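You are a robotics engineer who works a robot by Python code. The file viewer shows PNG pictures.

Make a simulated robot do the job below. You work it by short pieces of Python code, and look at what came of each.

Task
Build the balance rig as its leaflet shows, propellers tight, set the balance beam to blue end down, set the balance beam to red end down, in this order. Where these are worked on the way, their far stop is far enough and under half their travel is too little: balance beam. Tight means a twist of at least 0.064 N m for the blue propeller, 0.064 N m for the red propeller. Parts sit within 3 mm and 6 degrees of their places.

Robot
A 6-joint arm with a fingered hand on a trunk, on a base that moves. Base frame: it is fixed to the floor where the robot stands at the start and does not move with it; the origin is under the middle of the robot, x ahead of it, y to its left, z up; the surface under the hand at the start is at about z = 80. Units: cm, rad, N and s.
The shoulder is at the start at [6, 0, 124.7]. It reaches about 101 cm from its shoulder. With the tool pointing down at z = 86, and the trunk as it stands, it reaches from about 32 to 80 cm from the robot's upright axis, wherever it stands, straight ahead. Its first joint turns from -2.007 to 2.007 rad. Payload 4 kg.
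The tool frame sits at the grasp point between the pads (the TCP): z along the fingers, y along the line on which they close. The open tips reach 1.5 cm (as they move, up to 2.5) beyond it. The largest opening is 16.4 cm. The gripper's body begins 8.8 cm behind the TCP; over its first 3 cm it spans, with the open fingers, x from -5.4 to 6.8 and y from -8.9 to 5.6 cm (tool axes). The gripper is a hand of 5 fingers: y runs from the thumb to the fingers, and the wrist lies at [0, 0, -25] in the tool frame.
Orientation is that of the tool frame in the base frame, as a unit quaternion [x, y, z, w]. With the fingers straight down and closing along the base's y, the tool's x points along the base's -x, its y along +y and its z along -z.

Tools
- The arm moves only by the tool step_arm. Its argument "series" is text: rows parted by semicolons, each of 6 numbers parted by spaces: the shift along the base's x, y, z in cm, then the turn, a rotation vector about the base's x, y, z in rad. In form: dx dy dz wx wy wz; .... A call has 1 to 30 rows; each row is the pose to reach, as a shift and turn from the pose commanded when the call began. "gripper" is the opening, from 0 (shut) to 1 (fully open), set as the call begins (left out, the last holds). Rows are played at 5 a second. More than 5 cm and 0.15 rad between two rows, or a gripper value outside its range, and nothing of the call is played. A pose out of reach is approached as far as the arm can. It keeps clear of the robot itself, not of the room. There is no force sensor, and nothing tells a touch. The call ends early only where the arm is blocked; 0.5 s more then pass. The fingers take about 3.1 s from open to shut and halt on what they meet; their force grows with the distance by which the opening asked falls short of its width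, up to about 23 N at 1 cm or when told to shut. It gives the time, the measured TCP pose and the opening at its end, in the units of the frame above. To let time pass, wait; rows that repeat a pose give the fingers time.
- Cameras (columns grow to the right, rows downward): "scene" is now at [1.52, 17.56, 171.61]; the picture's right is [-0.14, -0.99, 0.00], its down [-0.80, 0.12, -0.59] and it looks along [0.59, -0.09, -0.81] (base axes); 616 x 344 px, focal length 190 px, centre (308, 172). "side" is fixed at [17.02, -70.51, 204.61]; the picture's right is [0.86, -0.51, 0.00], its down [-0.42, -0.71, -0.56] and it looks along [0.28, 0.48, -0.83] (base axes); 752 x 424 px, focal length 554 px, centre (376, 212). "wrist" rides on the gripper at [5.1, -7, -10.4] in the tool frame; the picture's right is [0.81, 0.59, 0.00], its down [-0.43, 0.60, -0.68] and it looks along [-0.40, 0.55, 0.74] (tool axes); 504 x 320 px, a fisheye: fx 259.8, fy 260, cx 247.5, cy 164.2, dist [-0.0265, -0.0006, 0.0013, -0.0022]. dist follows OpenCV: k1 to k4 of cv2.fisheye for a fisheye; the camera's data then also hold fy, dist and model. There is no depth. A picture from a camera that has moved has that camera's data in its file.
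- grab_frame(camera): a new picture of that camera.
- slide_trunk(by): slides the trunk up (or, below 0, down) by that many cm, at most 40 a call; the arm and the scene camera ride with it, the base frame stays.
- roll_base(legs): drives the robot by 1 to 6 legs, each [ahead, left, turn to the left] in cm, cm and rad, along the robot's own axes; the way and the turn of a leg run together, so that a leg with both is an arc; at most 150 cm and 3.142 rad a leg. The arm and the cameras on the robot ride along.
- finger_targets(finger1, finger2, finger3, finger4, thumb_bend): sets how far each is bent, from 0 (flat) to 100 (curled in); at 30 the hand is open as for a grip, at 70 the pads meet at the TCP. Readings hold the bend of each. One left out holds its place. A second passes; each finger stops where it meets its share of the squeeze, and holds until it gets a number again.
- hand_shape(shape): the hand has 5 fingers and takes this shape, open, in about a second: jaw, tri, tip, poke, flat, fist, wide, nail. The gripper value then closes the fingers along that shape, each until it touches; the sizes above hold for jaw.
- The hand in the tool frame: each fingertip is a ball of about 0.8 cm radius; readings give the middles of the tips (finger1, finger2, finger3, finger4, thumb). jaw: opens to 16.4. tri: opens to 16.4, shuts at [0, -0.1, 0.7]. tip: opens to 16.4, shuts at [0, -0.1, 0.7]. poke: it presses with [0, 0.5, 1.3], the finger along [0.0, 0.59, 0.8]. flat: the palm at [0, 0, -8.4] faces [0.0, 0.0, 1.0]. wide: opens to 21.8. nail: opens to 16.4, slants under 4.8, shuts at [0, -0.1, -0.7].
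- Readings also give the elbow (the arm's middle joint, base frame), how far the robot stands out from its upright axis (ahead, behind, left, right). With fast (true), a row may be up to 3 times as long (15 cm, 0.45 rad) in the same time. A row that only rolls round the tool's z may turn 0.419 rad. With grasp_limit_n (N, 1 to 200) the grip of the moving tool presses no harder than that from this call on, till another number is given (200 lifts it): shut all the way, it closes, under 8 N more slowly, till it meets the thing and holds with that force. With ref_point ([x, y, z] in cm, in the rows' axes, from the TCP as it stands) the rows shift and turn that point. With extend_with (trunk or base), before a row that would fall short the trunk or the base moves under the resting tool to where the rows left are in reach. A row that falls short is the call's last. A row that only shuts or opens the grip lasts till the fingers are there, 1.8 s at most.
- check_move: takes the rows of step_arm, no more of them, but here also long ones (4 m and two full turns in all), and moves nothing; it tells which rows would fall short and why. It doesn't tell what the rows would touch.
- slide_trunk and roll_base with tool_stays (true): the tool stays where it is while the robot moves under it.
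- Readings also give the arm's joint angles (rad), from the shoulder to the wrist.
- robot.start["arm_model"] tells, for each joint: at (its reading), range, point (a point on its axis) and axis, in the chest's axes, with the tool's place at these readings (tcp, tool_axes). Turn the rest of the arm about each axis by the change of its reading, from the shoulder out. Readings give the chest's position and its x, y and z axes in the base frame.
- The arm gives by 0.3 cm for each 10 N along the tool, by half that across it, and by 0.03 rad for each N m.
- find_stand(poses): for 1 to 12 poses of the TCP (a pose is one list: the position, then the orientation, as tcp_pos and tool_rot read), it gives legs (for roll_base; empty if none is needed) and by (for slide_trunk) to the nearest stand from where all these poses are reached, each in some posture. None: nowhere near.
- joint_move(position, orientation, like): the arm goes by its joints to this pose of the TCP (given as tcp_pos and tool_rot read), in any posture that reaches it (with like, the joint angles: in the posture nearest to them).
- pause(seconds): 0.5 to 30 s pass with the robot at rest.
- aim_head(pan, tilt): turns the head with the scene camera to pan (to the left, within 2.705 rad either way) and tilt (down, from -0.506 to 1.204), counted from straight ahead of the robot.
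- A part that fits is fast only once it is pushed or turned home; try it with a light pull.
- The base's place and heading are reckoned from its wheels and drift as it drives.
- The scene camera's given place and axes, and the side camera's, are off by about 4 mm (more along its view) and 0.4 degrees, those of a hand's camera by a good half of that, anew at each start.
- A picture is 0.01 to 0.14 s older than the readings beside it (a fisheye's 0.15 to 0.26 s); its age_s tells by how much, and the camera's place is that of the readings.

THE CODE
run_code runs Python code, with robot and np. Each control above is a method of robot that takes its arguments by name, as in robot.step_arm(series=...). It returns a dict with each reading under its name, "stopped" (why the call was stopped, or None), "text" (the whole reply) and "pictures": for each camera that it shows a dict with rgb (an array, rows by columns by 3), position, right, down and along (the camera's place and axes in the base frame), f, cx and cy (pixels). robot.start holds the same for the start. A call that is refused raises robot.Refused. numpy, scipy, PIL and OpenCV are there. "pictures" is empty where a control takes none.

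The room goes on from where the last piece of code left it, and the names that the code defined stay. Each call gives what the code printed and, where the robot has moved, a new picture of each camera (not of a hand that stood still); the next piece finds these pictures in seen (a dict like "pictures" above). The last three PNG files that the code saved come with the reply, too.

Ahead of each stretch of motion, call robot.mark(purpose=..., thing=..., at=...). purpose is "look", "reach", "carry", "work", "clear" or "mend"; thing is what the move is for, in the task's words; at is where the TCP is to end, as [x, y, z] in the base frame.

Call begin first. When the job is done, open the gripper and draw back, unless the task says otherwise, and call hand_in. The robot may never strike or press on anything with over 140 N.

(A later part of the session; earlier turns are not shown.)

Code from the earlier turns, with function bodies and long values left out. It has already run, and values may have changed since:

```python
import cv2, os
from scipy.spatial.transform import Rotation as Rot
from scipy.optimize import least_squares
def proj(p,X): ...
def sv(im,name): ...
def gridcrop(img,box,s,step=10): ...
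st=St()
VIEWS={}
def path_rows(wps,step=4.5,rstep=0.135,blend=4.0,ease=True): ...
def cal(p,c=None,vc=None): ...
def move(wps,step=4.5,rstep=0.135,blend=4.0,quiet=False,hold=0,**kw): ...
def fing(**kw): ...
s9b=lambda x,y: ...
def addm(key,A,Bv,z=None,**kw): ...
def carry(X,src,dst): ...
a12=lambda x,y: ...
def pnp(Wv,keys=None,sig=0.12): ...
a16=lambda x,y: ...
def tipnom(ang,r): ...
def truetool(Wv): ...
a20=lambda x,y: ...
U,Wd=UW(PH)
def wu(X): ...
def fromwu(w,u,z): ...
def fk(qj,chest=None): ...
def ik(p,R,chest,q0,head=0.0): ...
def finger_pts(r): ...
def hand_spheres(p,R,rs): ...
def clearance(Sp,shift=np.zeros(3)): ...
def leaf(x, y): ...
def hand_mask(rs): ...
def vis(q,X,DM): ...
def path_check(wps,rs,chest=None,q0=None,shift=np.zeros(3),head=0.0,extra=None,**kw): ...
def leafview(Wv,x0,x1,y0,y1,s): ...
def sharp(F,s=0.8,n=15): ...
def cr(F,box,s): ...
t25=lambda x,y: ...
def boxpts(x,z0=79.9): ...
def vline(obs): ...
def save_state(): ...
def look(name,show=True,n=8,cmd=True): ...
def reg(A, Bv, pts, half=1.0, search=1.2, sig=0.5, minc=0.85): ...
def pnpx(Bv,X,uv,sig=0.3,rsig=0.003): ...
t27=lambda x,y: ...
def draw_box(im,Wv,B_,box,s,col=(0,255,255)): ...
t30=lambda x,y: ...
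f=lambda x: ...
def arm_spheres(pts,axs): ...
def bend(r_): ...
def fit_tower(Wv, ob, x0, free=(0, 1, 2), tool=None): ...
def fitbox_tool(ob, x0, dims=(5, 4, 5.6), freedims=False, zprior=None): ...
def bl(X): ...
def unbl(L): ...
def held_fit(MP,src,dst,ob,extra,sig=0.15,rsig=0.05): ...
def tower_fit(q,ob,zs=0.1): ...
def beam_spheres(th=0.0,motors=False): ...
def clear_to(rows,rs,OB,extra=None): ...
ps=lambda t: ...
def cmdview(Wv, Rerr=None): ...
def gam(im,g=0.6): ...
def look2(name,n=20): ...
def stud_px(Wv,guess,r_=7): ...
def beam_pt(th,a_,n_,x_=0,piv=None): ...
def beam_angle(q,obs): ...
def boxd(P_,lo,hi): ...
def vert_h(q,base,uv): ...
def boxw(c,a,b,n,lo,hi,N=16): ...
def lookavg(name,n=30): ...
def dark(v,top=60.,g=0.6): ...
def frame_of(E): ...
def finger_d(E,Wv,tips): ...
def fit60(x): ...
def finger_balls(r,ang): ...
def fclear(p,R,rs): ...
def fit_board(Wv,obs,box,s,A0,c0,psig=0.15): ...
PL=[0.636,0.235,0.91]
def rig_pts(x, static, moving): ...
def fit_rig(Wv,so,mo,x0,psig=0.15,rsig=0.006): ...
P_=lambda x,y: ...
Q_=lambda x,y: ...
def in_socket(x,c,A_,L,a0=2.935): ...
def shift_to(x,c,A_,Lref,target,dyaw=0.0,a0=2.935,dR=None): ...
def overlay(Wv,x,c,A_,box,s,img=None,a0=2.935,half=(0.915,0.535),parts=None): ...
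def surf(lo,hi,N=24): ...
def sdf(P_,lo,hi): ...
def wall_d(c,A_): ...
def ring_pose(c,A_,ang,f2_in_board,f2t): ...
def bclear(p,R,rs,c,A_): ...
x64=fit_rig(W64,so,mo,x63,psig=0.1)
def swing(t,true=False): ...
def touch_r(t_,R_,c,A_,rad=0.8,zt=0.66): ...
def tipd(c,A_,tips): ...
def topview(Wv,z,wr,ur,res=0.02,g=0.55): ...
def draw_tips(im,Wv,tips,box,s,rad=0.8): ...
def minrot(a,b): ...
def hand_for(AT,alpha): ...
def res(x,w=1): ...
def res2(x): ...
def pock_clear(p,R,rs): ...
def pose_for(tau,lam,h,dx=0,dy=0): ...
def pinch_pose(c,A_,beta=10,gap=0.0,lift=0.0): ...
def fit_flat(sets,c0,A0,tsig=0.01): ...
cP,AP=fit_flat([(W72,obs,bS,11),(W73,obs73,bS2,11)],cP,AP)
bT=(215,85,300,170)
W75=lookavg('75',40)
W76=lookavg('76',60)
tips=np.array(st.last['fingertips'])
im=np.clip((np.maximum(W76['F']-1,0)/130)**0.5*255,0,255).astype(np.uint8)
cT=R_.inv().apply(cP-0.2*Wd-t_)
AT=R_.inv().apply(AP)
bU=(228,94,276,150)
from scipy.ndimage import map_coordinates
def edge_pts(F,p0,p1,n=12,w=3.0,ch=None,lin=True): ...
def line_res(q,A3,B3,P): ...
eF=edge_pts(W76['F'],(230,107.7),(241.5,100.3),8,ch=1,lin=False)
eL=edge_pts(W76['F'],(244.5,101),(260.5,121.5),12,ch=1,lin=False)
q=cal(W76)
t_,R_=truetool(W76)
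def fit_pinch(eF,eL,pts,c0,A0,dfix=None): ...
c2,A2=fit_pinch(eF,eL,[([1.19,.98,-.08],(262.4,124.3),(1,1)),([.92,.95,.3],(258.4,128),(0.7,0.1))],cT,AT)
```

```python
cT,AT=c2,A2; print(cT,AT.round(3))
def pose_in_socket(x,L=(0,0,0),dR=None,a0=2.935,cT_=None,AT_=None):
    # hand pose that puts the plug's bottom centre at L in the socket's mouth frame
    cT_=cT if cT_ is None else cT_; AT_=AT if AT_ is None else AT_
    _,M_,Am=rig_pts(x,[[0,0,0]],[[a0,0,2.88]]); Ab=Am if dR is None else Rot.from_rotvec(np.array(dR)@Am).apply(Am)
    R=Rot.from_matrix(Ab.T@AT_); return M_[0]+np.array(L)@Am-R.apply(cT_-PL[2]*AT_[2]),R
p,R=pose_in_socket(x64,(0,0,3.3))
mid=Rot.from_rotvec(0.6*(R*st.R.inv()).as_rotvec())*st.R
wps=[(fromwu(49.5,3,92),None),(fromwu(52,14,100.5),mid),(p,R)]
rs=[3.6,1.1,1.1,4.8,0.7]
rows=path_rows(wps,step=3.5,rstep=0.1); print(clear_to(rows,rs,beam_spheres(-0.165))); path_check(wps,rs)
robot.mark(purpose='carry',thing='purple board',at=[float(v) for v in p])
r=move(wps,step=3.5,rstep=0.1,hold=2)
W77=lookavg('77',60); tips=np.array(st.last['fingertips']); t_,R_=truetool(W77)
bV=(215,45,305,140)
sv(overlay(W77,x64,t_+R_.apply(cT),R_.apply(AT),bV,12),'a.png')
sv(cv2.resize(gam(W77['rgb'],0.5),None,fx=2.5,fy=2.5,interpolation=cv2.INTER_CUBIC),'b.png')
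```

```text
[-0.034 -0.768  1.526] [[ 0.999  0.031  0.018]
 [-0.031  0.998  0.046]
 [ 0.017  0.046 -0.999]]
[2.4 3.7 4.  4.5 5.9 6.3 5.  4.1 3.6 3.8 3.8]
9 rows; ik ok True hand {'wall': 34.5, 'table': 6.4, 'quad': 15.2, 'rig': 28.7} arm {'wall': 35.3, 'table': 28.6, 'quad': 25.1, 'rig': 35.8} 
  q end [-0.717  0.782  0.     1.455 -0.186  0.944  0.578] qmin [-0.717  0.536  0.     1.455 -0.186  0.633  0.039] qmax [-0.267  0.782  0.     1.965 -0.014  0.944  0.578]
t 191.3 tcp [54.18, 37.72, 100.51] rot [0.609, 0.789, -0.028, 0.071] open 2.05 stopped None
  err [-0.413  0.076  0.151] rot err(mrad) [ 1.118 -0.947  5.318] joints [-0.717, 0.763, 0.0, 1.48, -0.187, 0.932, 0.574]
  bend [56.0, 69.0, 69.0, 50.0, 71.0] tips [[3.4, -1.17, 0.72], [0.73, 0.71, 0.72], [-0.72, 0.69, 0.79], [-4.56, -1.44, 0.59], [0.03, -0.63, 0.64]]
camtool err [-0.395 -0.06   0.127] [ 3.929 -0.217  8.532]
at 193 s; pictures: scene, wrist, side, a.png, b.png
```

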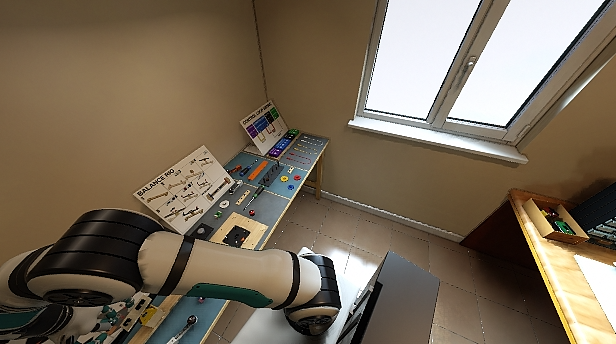

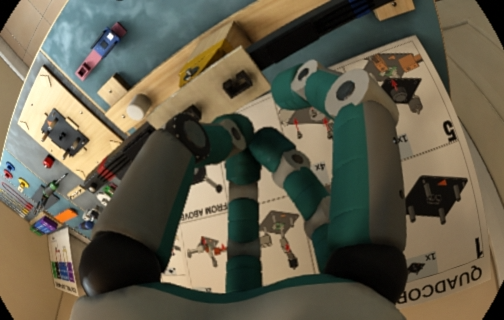

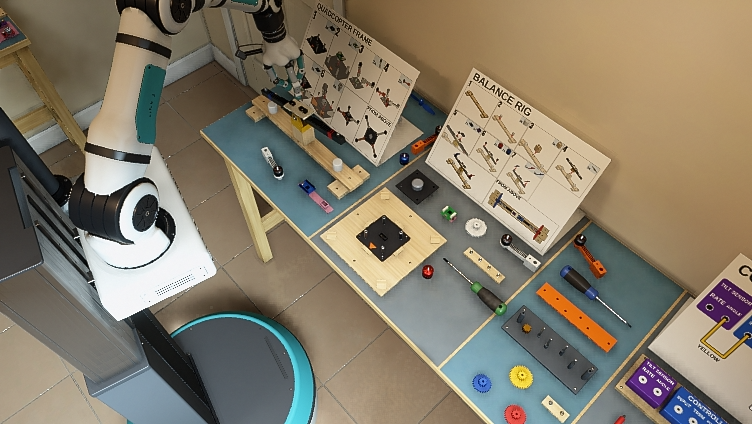

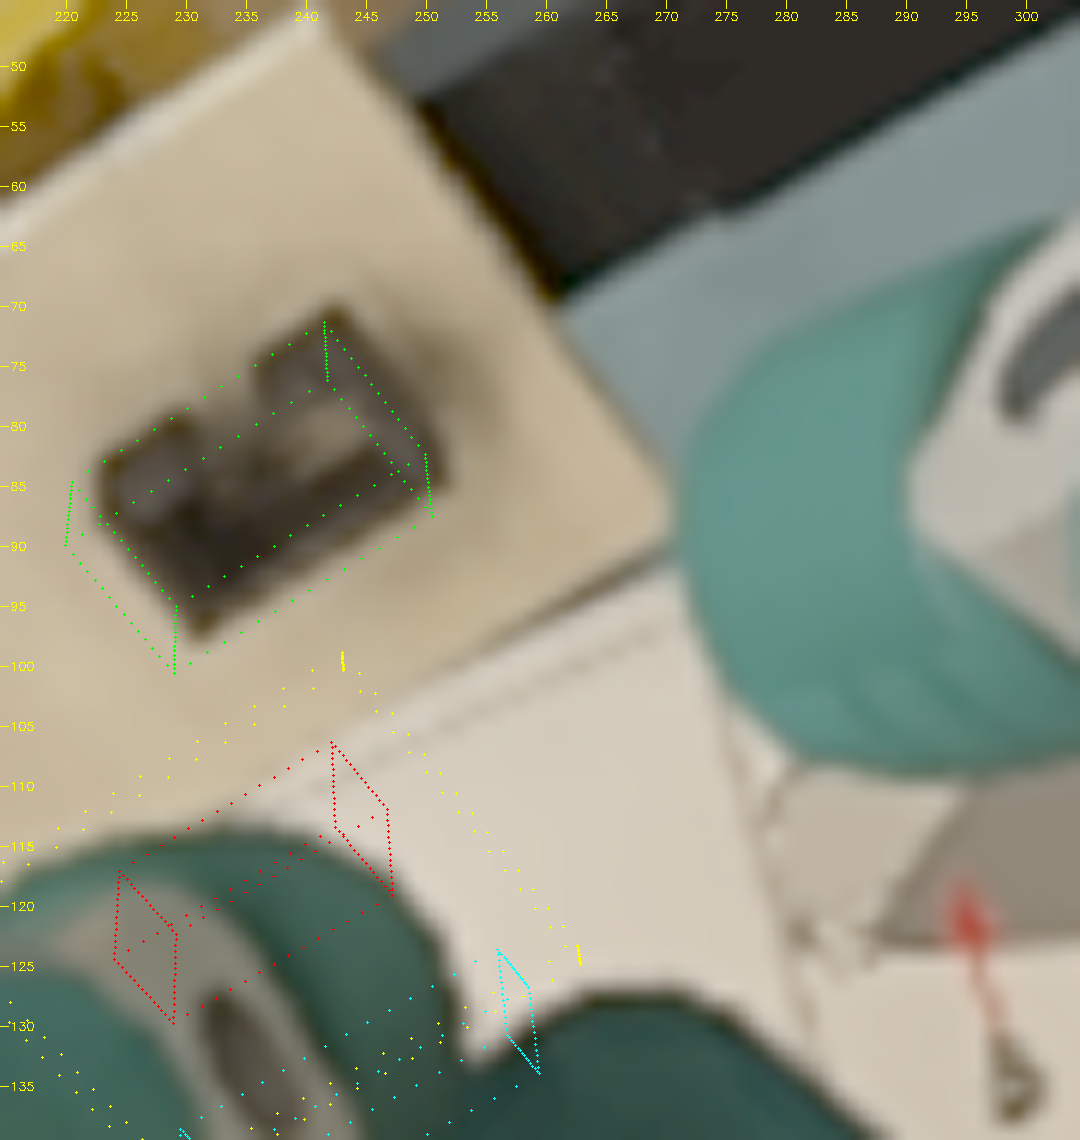

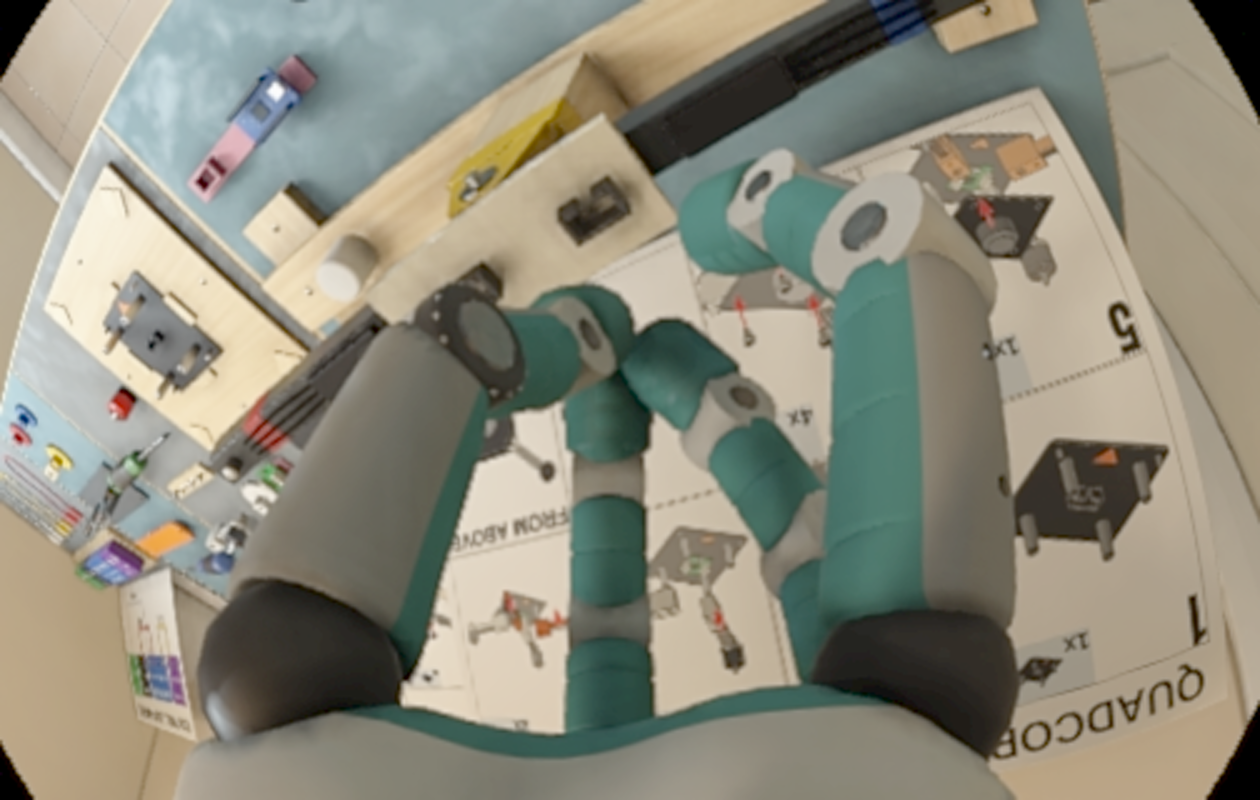

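```python
S=np.mean([robot.grab_frame(camera='side')['pictures']['side']['rgb'].astype(float) for i in range(12)],0)
S0=VIEWS['68']['side']['rgb'].astype(float)
sv(gridcrop(gam(S.astype(np.uint8),0.7),(190,70,450,330),4,20),'a.png')
D=np.abs(cv2.GaussianBlur(S,(0,0),0.8)-cv2.GaussianBlur(S0,(0,0),0.8)).max(2)
sv(cv2.resize(np.clip(D*4,0,255).astype(np.uint8),None,fx=1.8,fy=1.8),'b.png')
C=np.mean([robot.grab_frame(camera='scene')['pictures']['scene']['rgb'].astype(float) for i in range(8)],0)
sv(gridcrop(gam(C.astype(np.uint8),0.7),(100,200,360,344),5,20),'c.png')
```

```text
at 193 s; pictures: a.png, b.png, c.png
```

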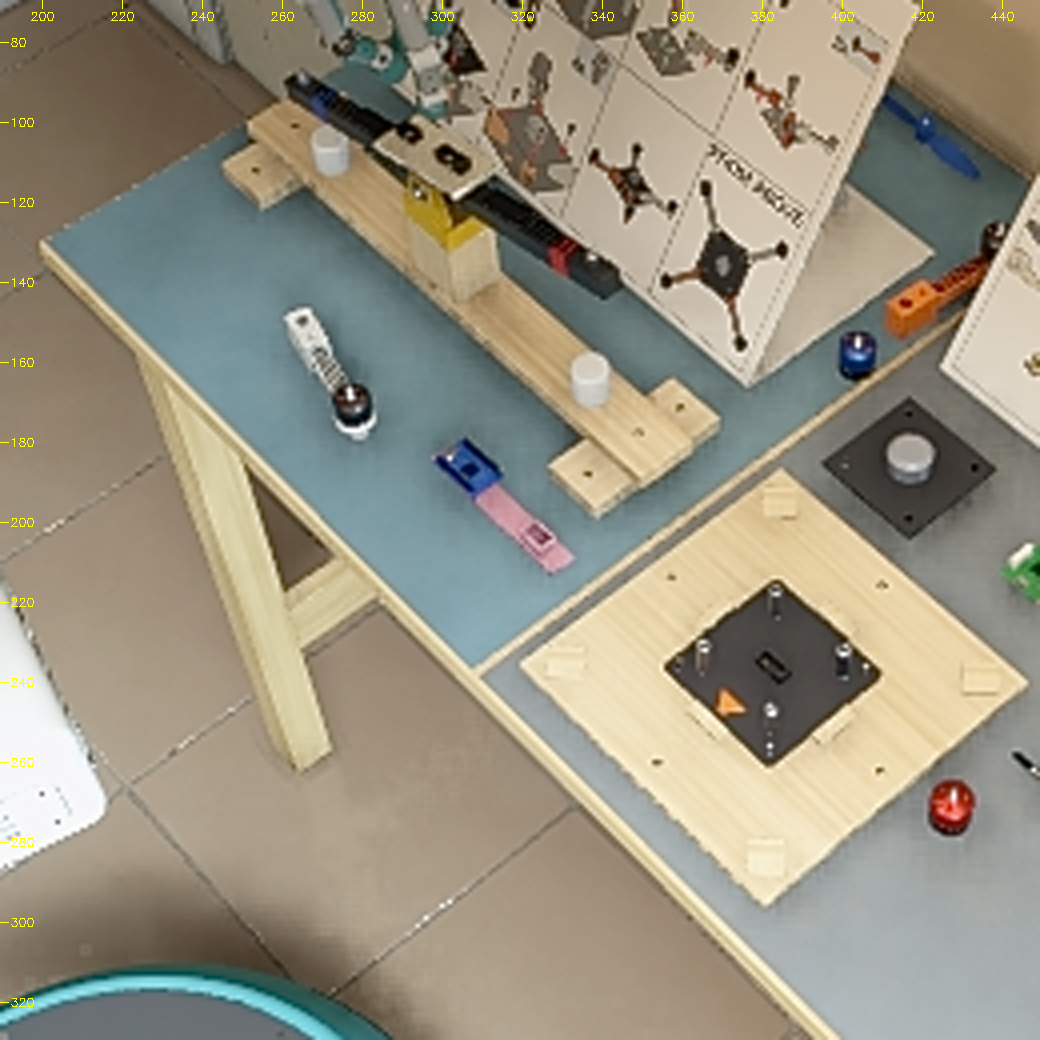

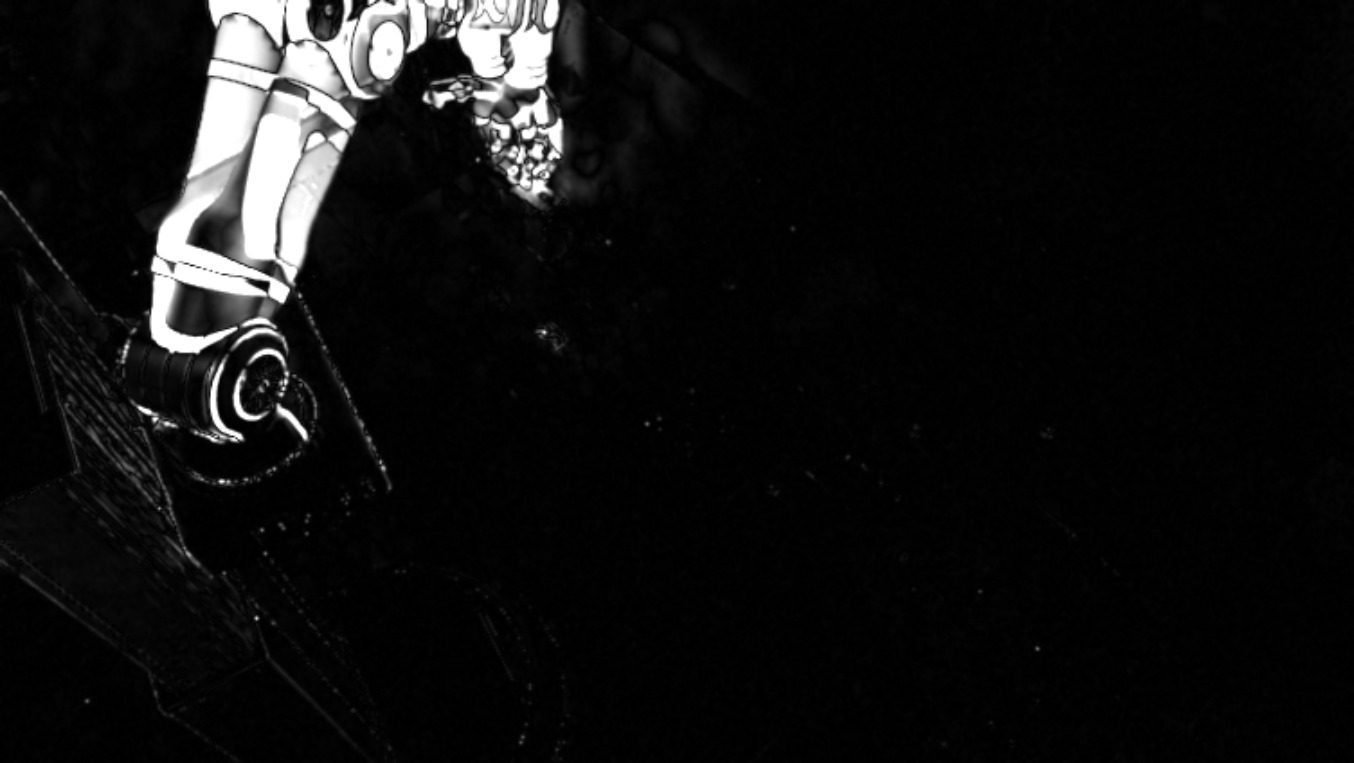

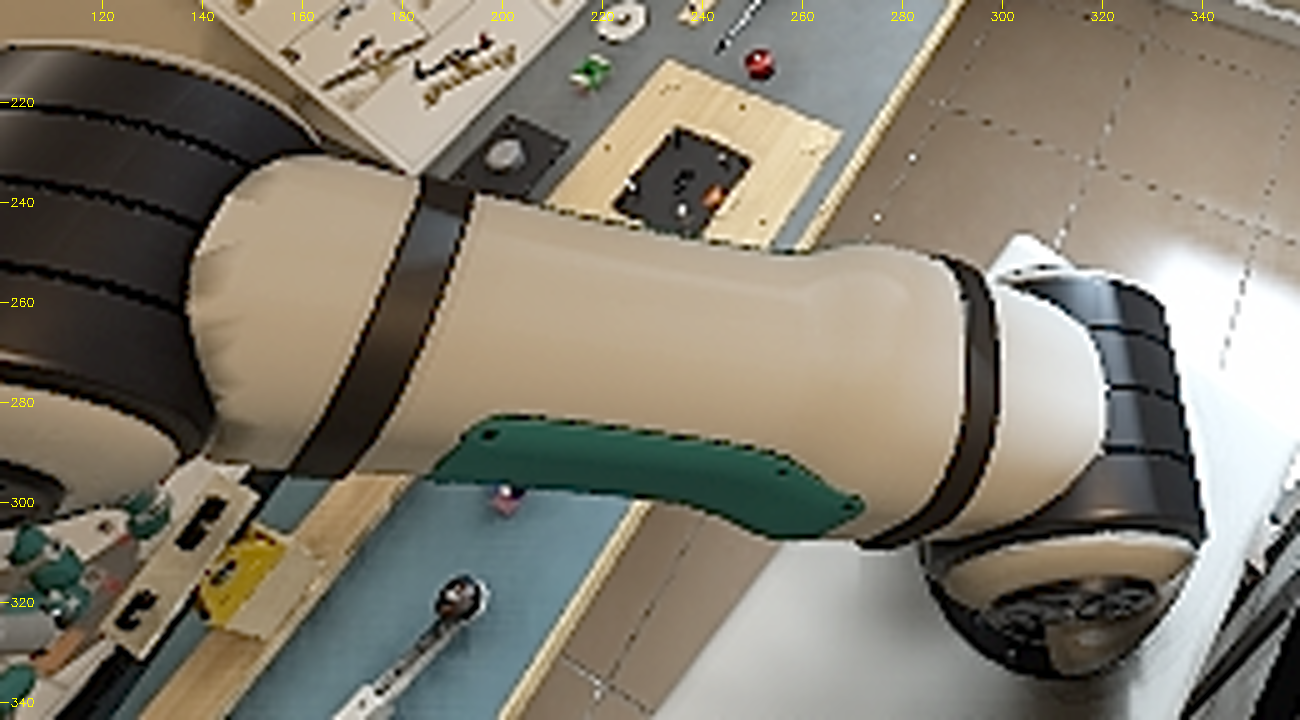

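```python
def purple(img):
    f=img.astype(float); R_,G_,B_=f[...,0],f[...,1],f[...,2]
    return np.minimum(R_,B_)/(G_+6)
for nm,img in [('side',S),('scene',C),('wrist',W77['F'])]:
    P=cv2.GaussianBlur(purple(img),(0,0),0.7); n,lab,stt,cen=cv2.connectedComponentsWithStats((P>1.12).astype(np.uint8))
    print(nm,[(np.round(cen[i]).tolist(),int(stt[i,4]),round(float(P[lab==i].max()),2)) for i in range(1,n)][:30])
sv(gridcrop(gam(W77['rgb'],0.55),(0,0,250,190),5,20),'a.png')
sv(gridcrop(gam(S.astype(np.uint8),0.6),(0,0,420,424),2.6,20),'b.png')
sv(cv2.resize(gam(C.astype(np.uint8),0.6),None,fx=2.2,fy=2.2,interpolation=cv2.INTER_CUBIC),'c.png')
```

```text
side [([3.0, 24.0], 33, 2.27), ([311.0, 193.0], 3, 1.14), ([726.0, 303.0], 1600, 2.32), ([651.0, 383.0], 1410, 2.11)]
scene [([252.0, 131.0], 99, 2.83), ([275.0, 152.0], 84, 3.02), ([202.0, 299.0], 1, 1.18)]
wrist [([49.0, 223.0], 129, 2.18), ([70.0, 271.0], 76, 1.91)]
at 193 s; pictures: a.png, b.png, c.png
```

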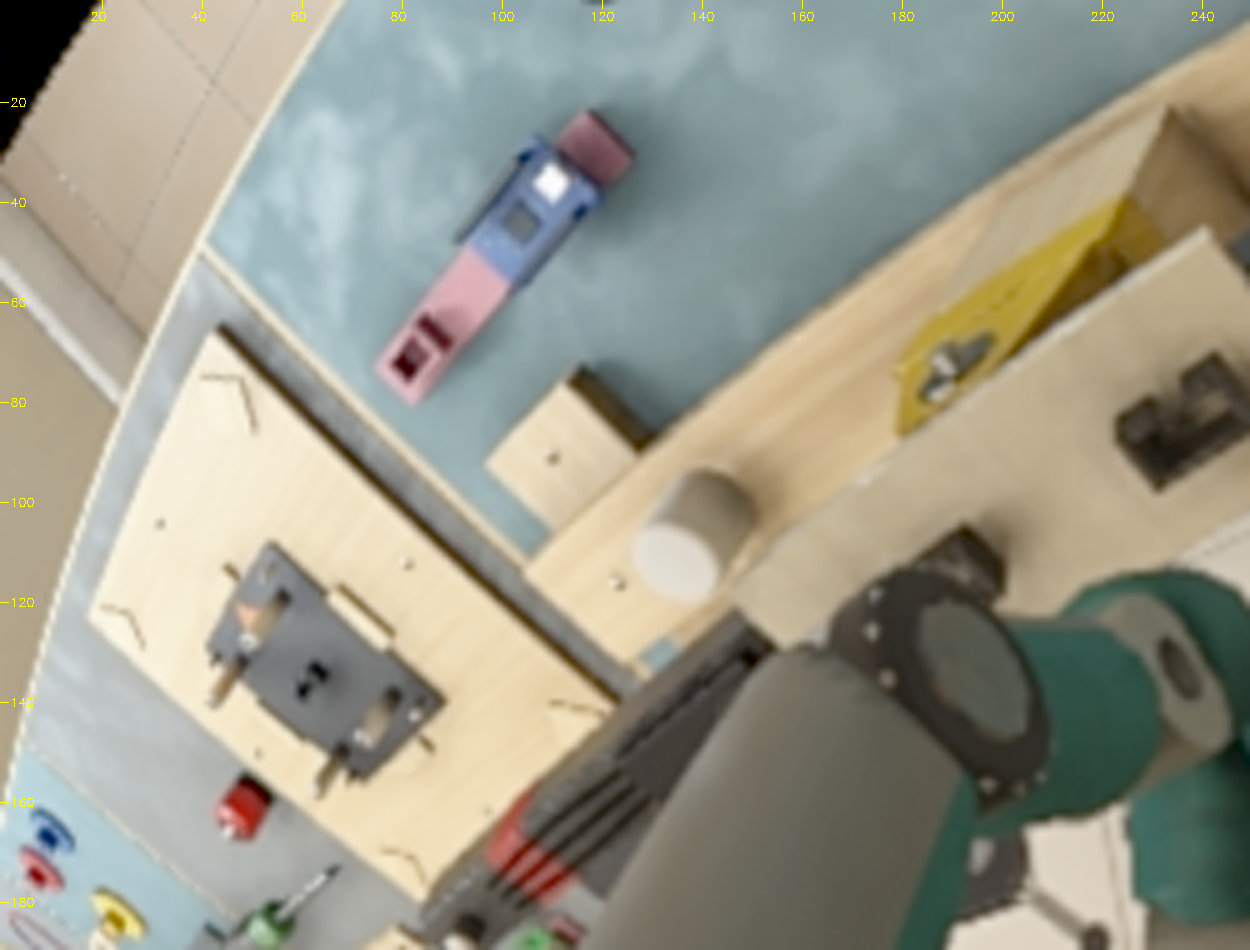

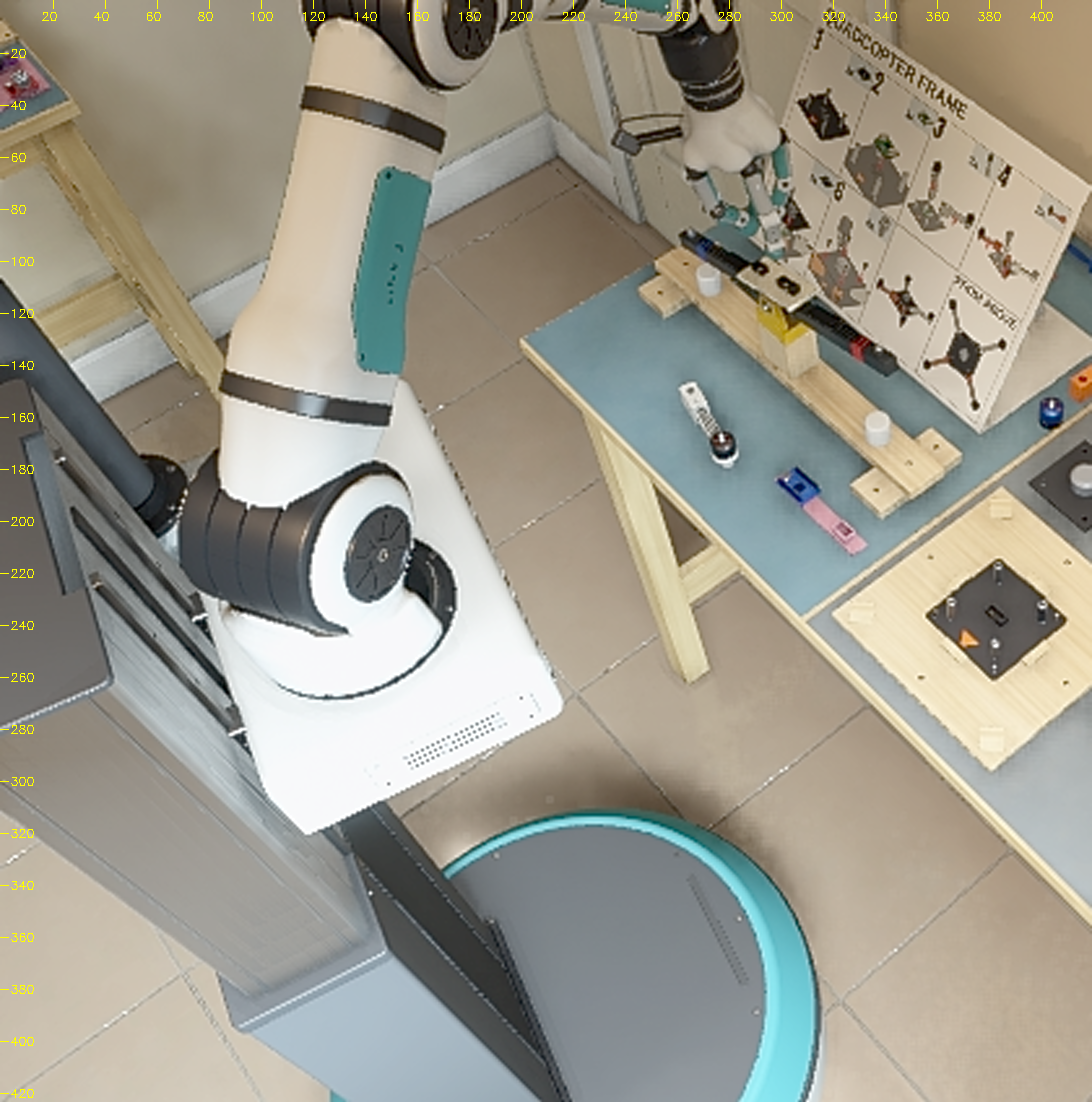

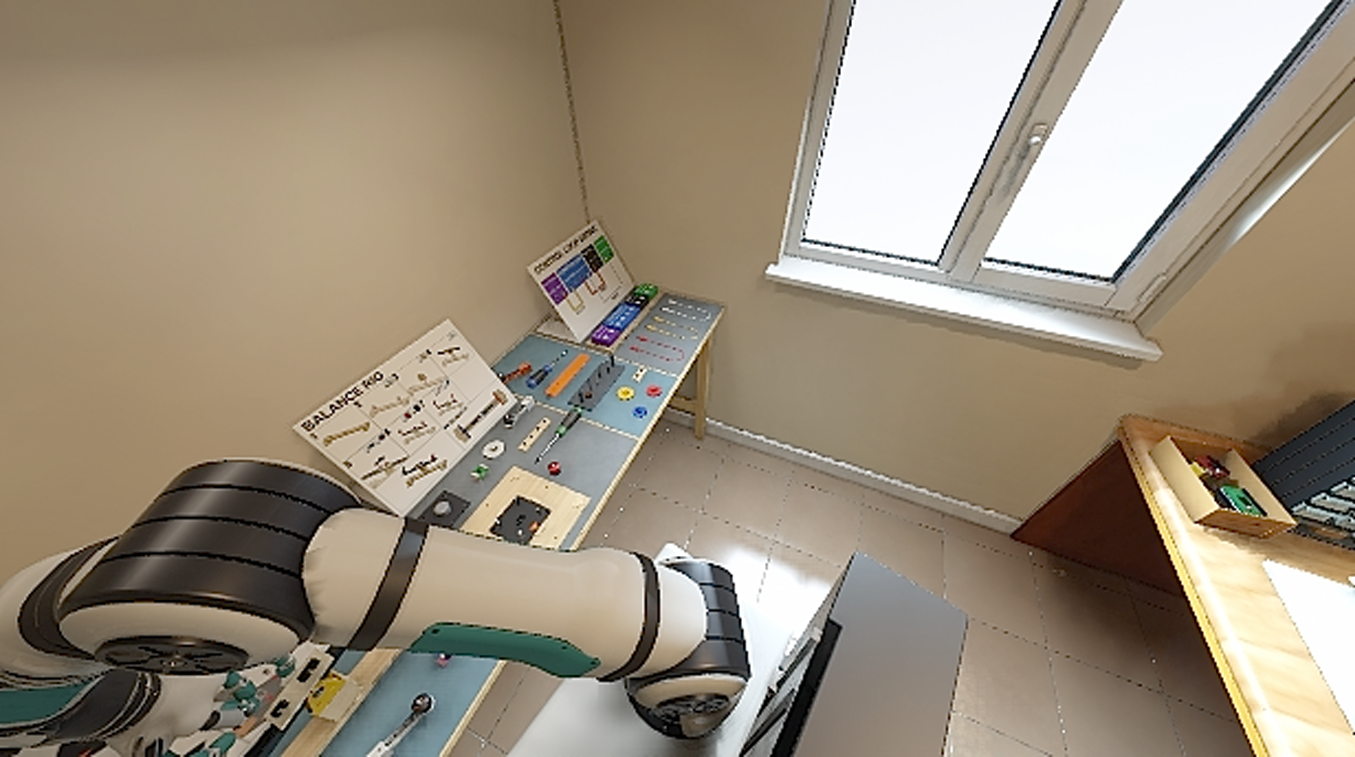

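```python
S0=VIEWS['68']['side']['rgb'].astype(float)
b=(235,85,385,215)
sv(np.hstack([gridcrop(gam(S0.astype(np.uint8),0.7),b,5,20),gridcrop(gam(S.astype(np.uint8),0.7),b,5,20)]),'a.png')
sv(gridcrop(np.clip(128+(S-S0*S.mean()/S0.mean())*3,0,255).astype(np.uint8),(190,70,450,330),4,20),'b.png')
robot.mark(purpose='look',thing='purple board',at=[float(v) for v in st.p])
r=robot.aim_head(pan=0.7,tilt=1.1); st.last=r
C2=np.mean([robot.grab_frame(camera='scene')['pictures']['scene']['rgb'].astype(float) for i in range(10)],0)
sv(cv2.resize(gam(C2.astype(np.uint8),0.6),None,fx=2.4,fy=2.4,interpolation=cv2.INTER_CUBIC),'c.png')
P=cv2.GaussianBlur(purple(C2),(0,0),0.6); n,lab,stt,cen=cv2.connectedComponentsWithStats((P>1.08).astype(np.uint8)); print([(np.round(cen[i]).tolist(),int(stt[i,4]),round(float(P[lab==i].max()),2)) for i in range(1,n)][:30])
```

```text
[([143.0, 143.0], 16, 1.97), ([131.0, 154.0], 1, 1.18), ([138.0, 160.0], 18, 1.55), ([372.0, 191.0], 4, 1.15), ([382.0, 196.0], 3, 1.12), ([392.0, 200.0], 11, 1.22), ([602.0, 245.0], 511, 3.21)]
at 195 s; pictures: scene, wrist, side, a.png, b.png, c.png
```

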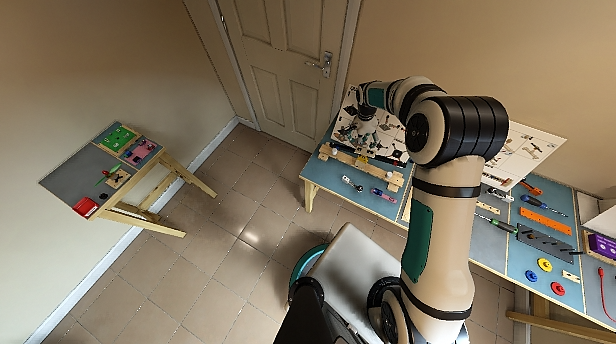

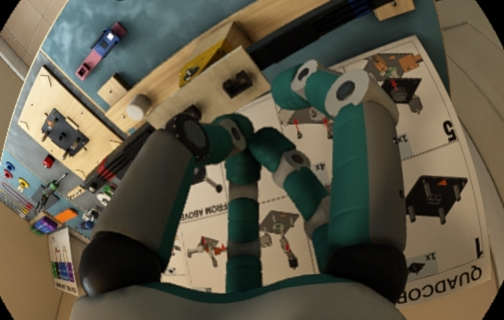

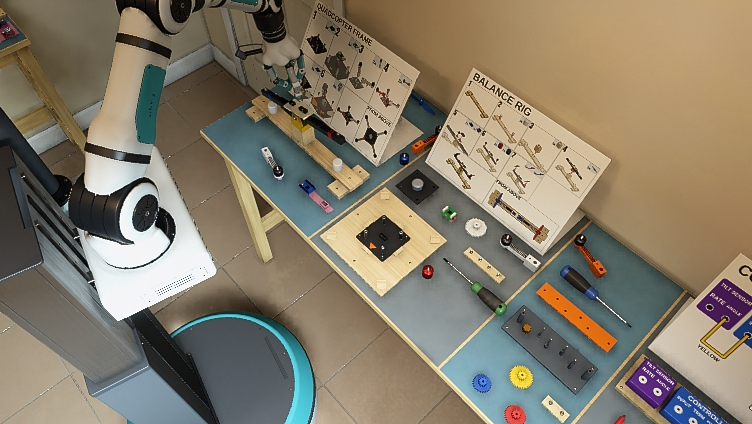

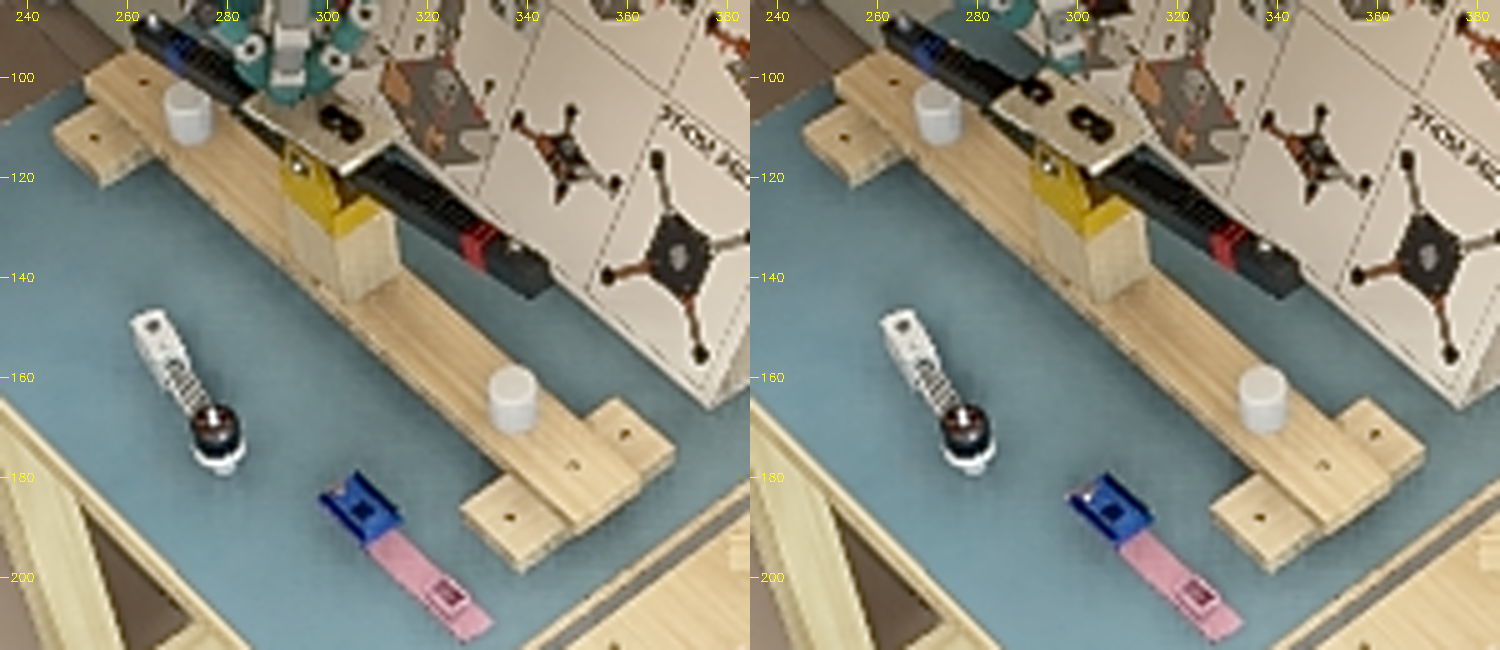

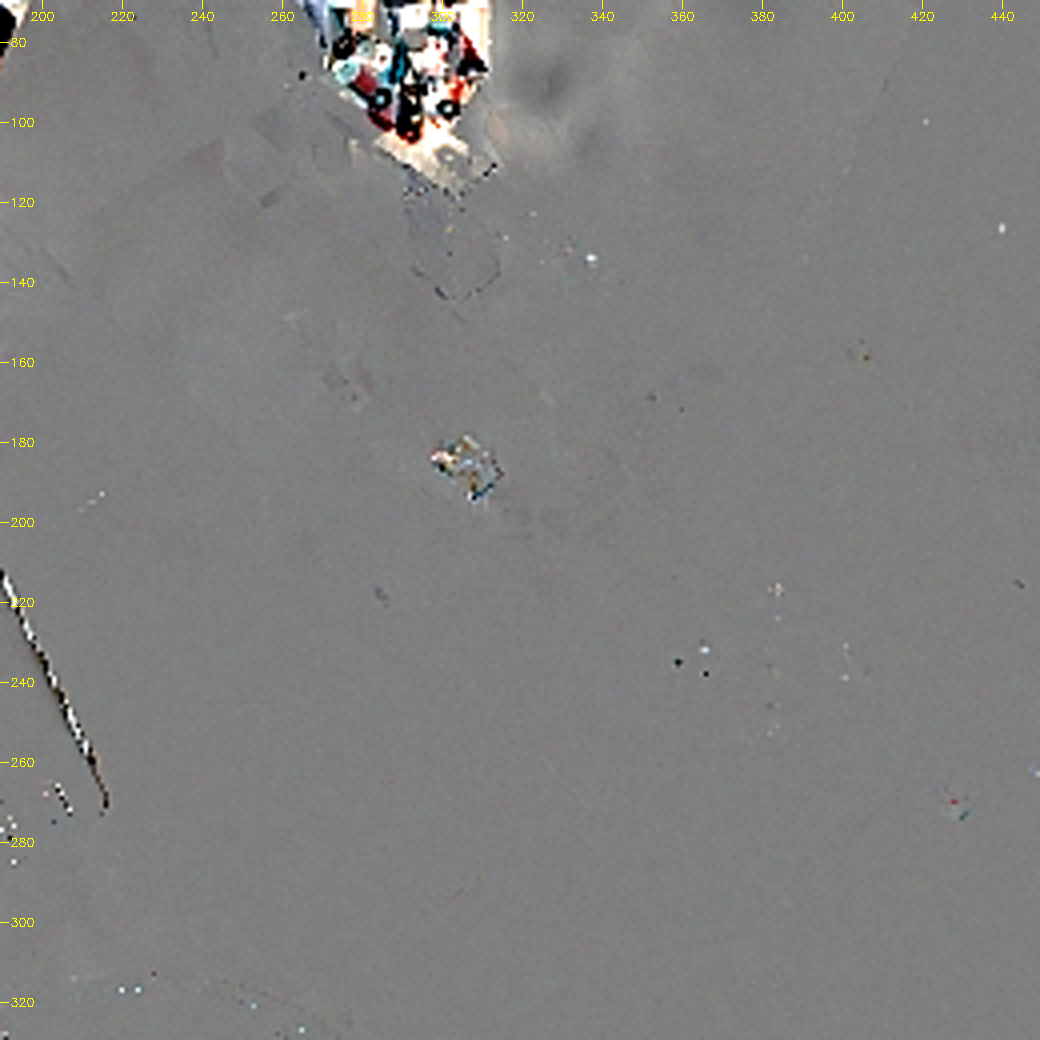

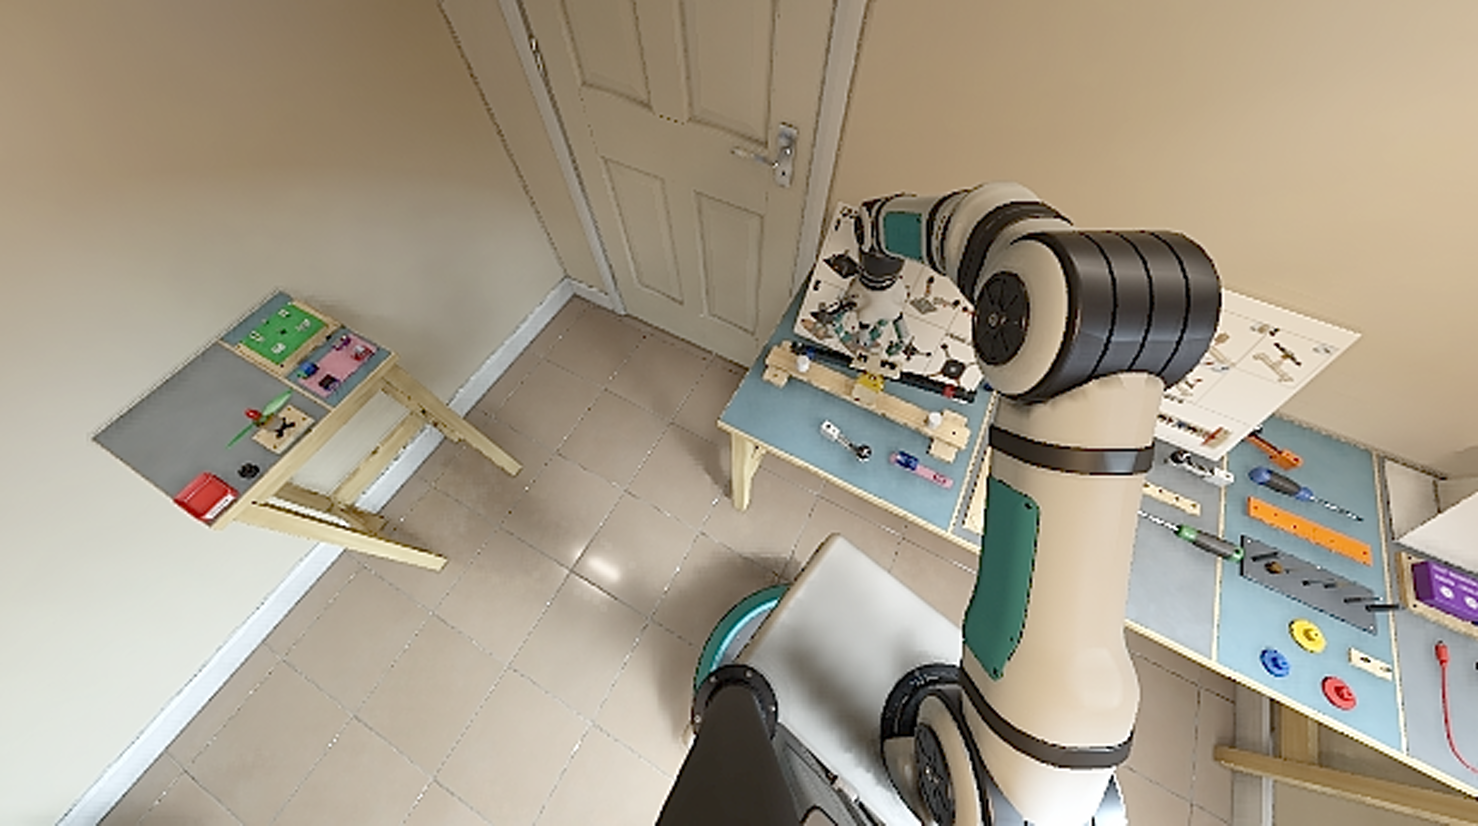

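```python
ims=[gridcrop(gam(VIEWS[k]['side']['rgb'],0.7),(290,172,322,200),7,50) for k in ['68','69','70','72','73','75','76','77']]
sv(np.vstack([np.hstack(ims[:4]),np.hstack(ims[4:])]),'a.png')
sv(np.vstack([gridcrop(gam(C2.astype(np.uint8),0.65),(300,100,420,200),9,10)]),'b.png')
sv(gridcrop(gam(S.astype(np.uint8),0.65),(250,55,360,150),10,10),'c.png')
```

```text
at 195 s; pictures: a.png, b.png, c.png
```

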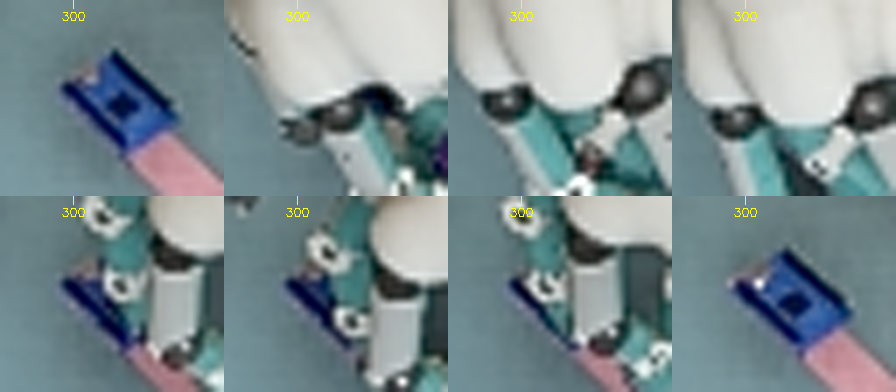

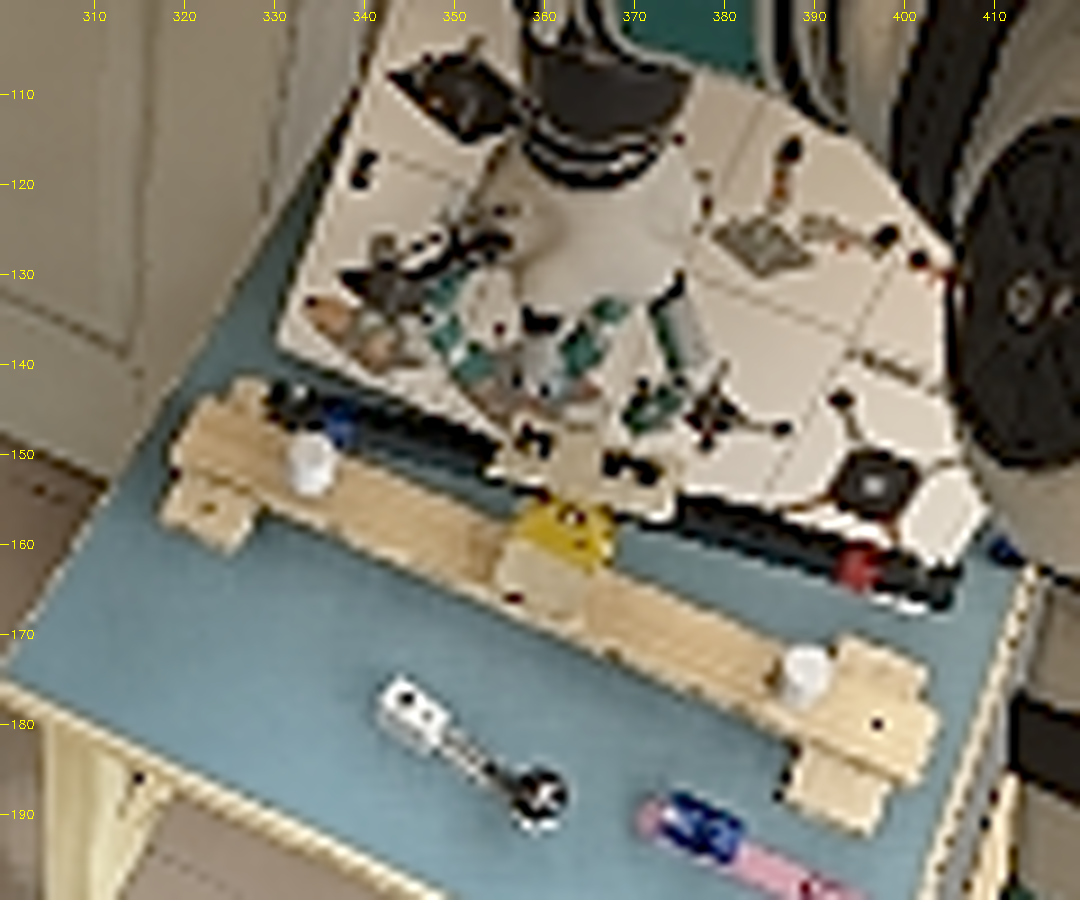

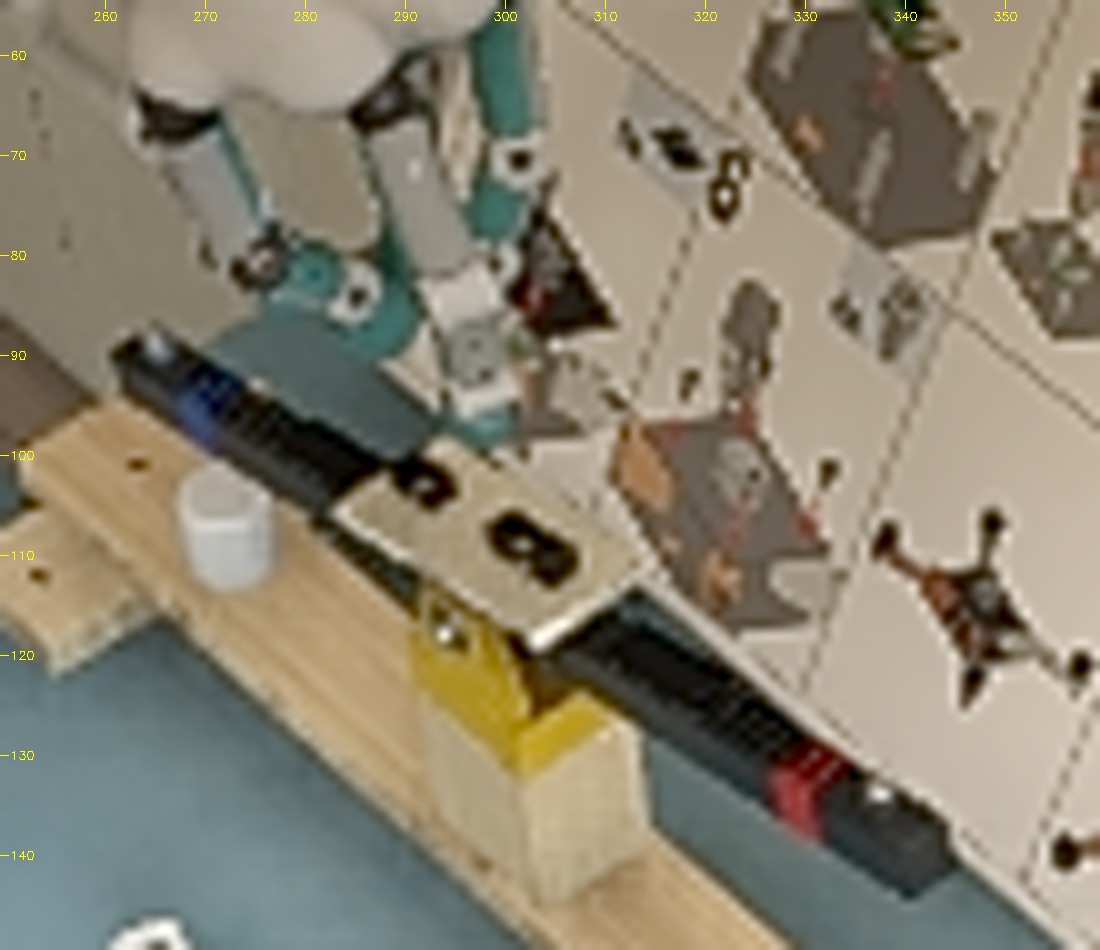

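```python
def avgcam(cam,n=30):
    ps=[robot.grab_frame(camera=cam)['pictures'][cam] for i in range(n)]; p=dict(ps[0]); p['F']=np.mean([x['rgb'].astype(float) for x in ps],0); p['rgb']=np.clip(p['F']+.5,0,255).astype(np.uint8); p['cam']=cam; p['name']='x'; return p
def pmap(F):
    m=(F[...,0]+F[...,2])/2-F[...,1]; m=cv2.GaussianBlur(m,(0,0),0.7); return m-cv2.medianBlur(m.astype(np.float32),5)*0-cv2.GaussianBlur(m,(0,0),4)
Cc=avgcam('scene'); Ss=avgcam('side')
for nm,p_ in (('a',Cc),('b',Ss)):
    m=pmap(p_['F']); im=gam(p_['rgb'],0.6).copy(); im=cv2.resize(im,None,fx=2.2,fy=2.2,interpolation=cv2.INTER_CUBIC)
    n,lab,stt,cen=cv2.connectedComponentsWithStats((m>2.5).astype(np.uint8))
    for i in range(1,n): cv2.circle(im,(int((cen[i][0]+.5)*2.2),int((cen[i][1]+.5)*2.2)),9,(255,0,0),1)
    sv(im,nm+'.png')
```

```text
at 195 s; pictures: a.png, b.png
```

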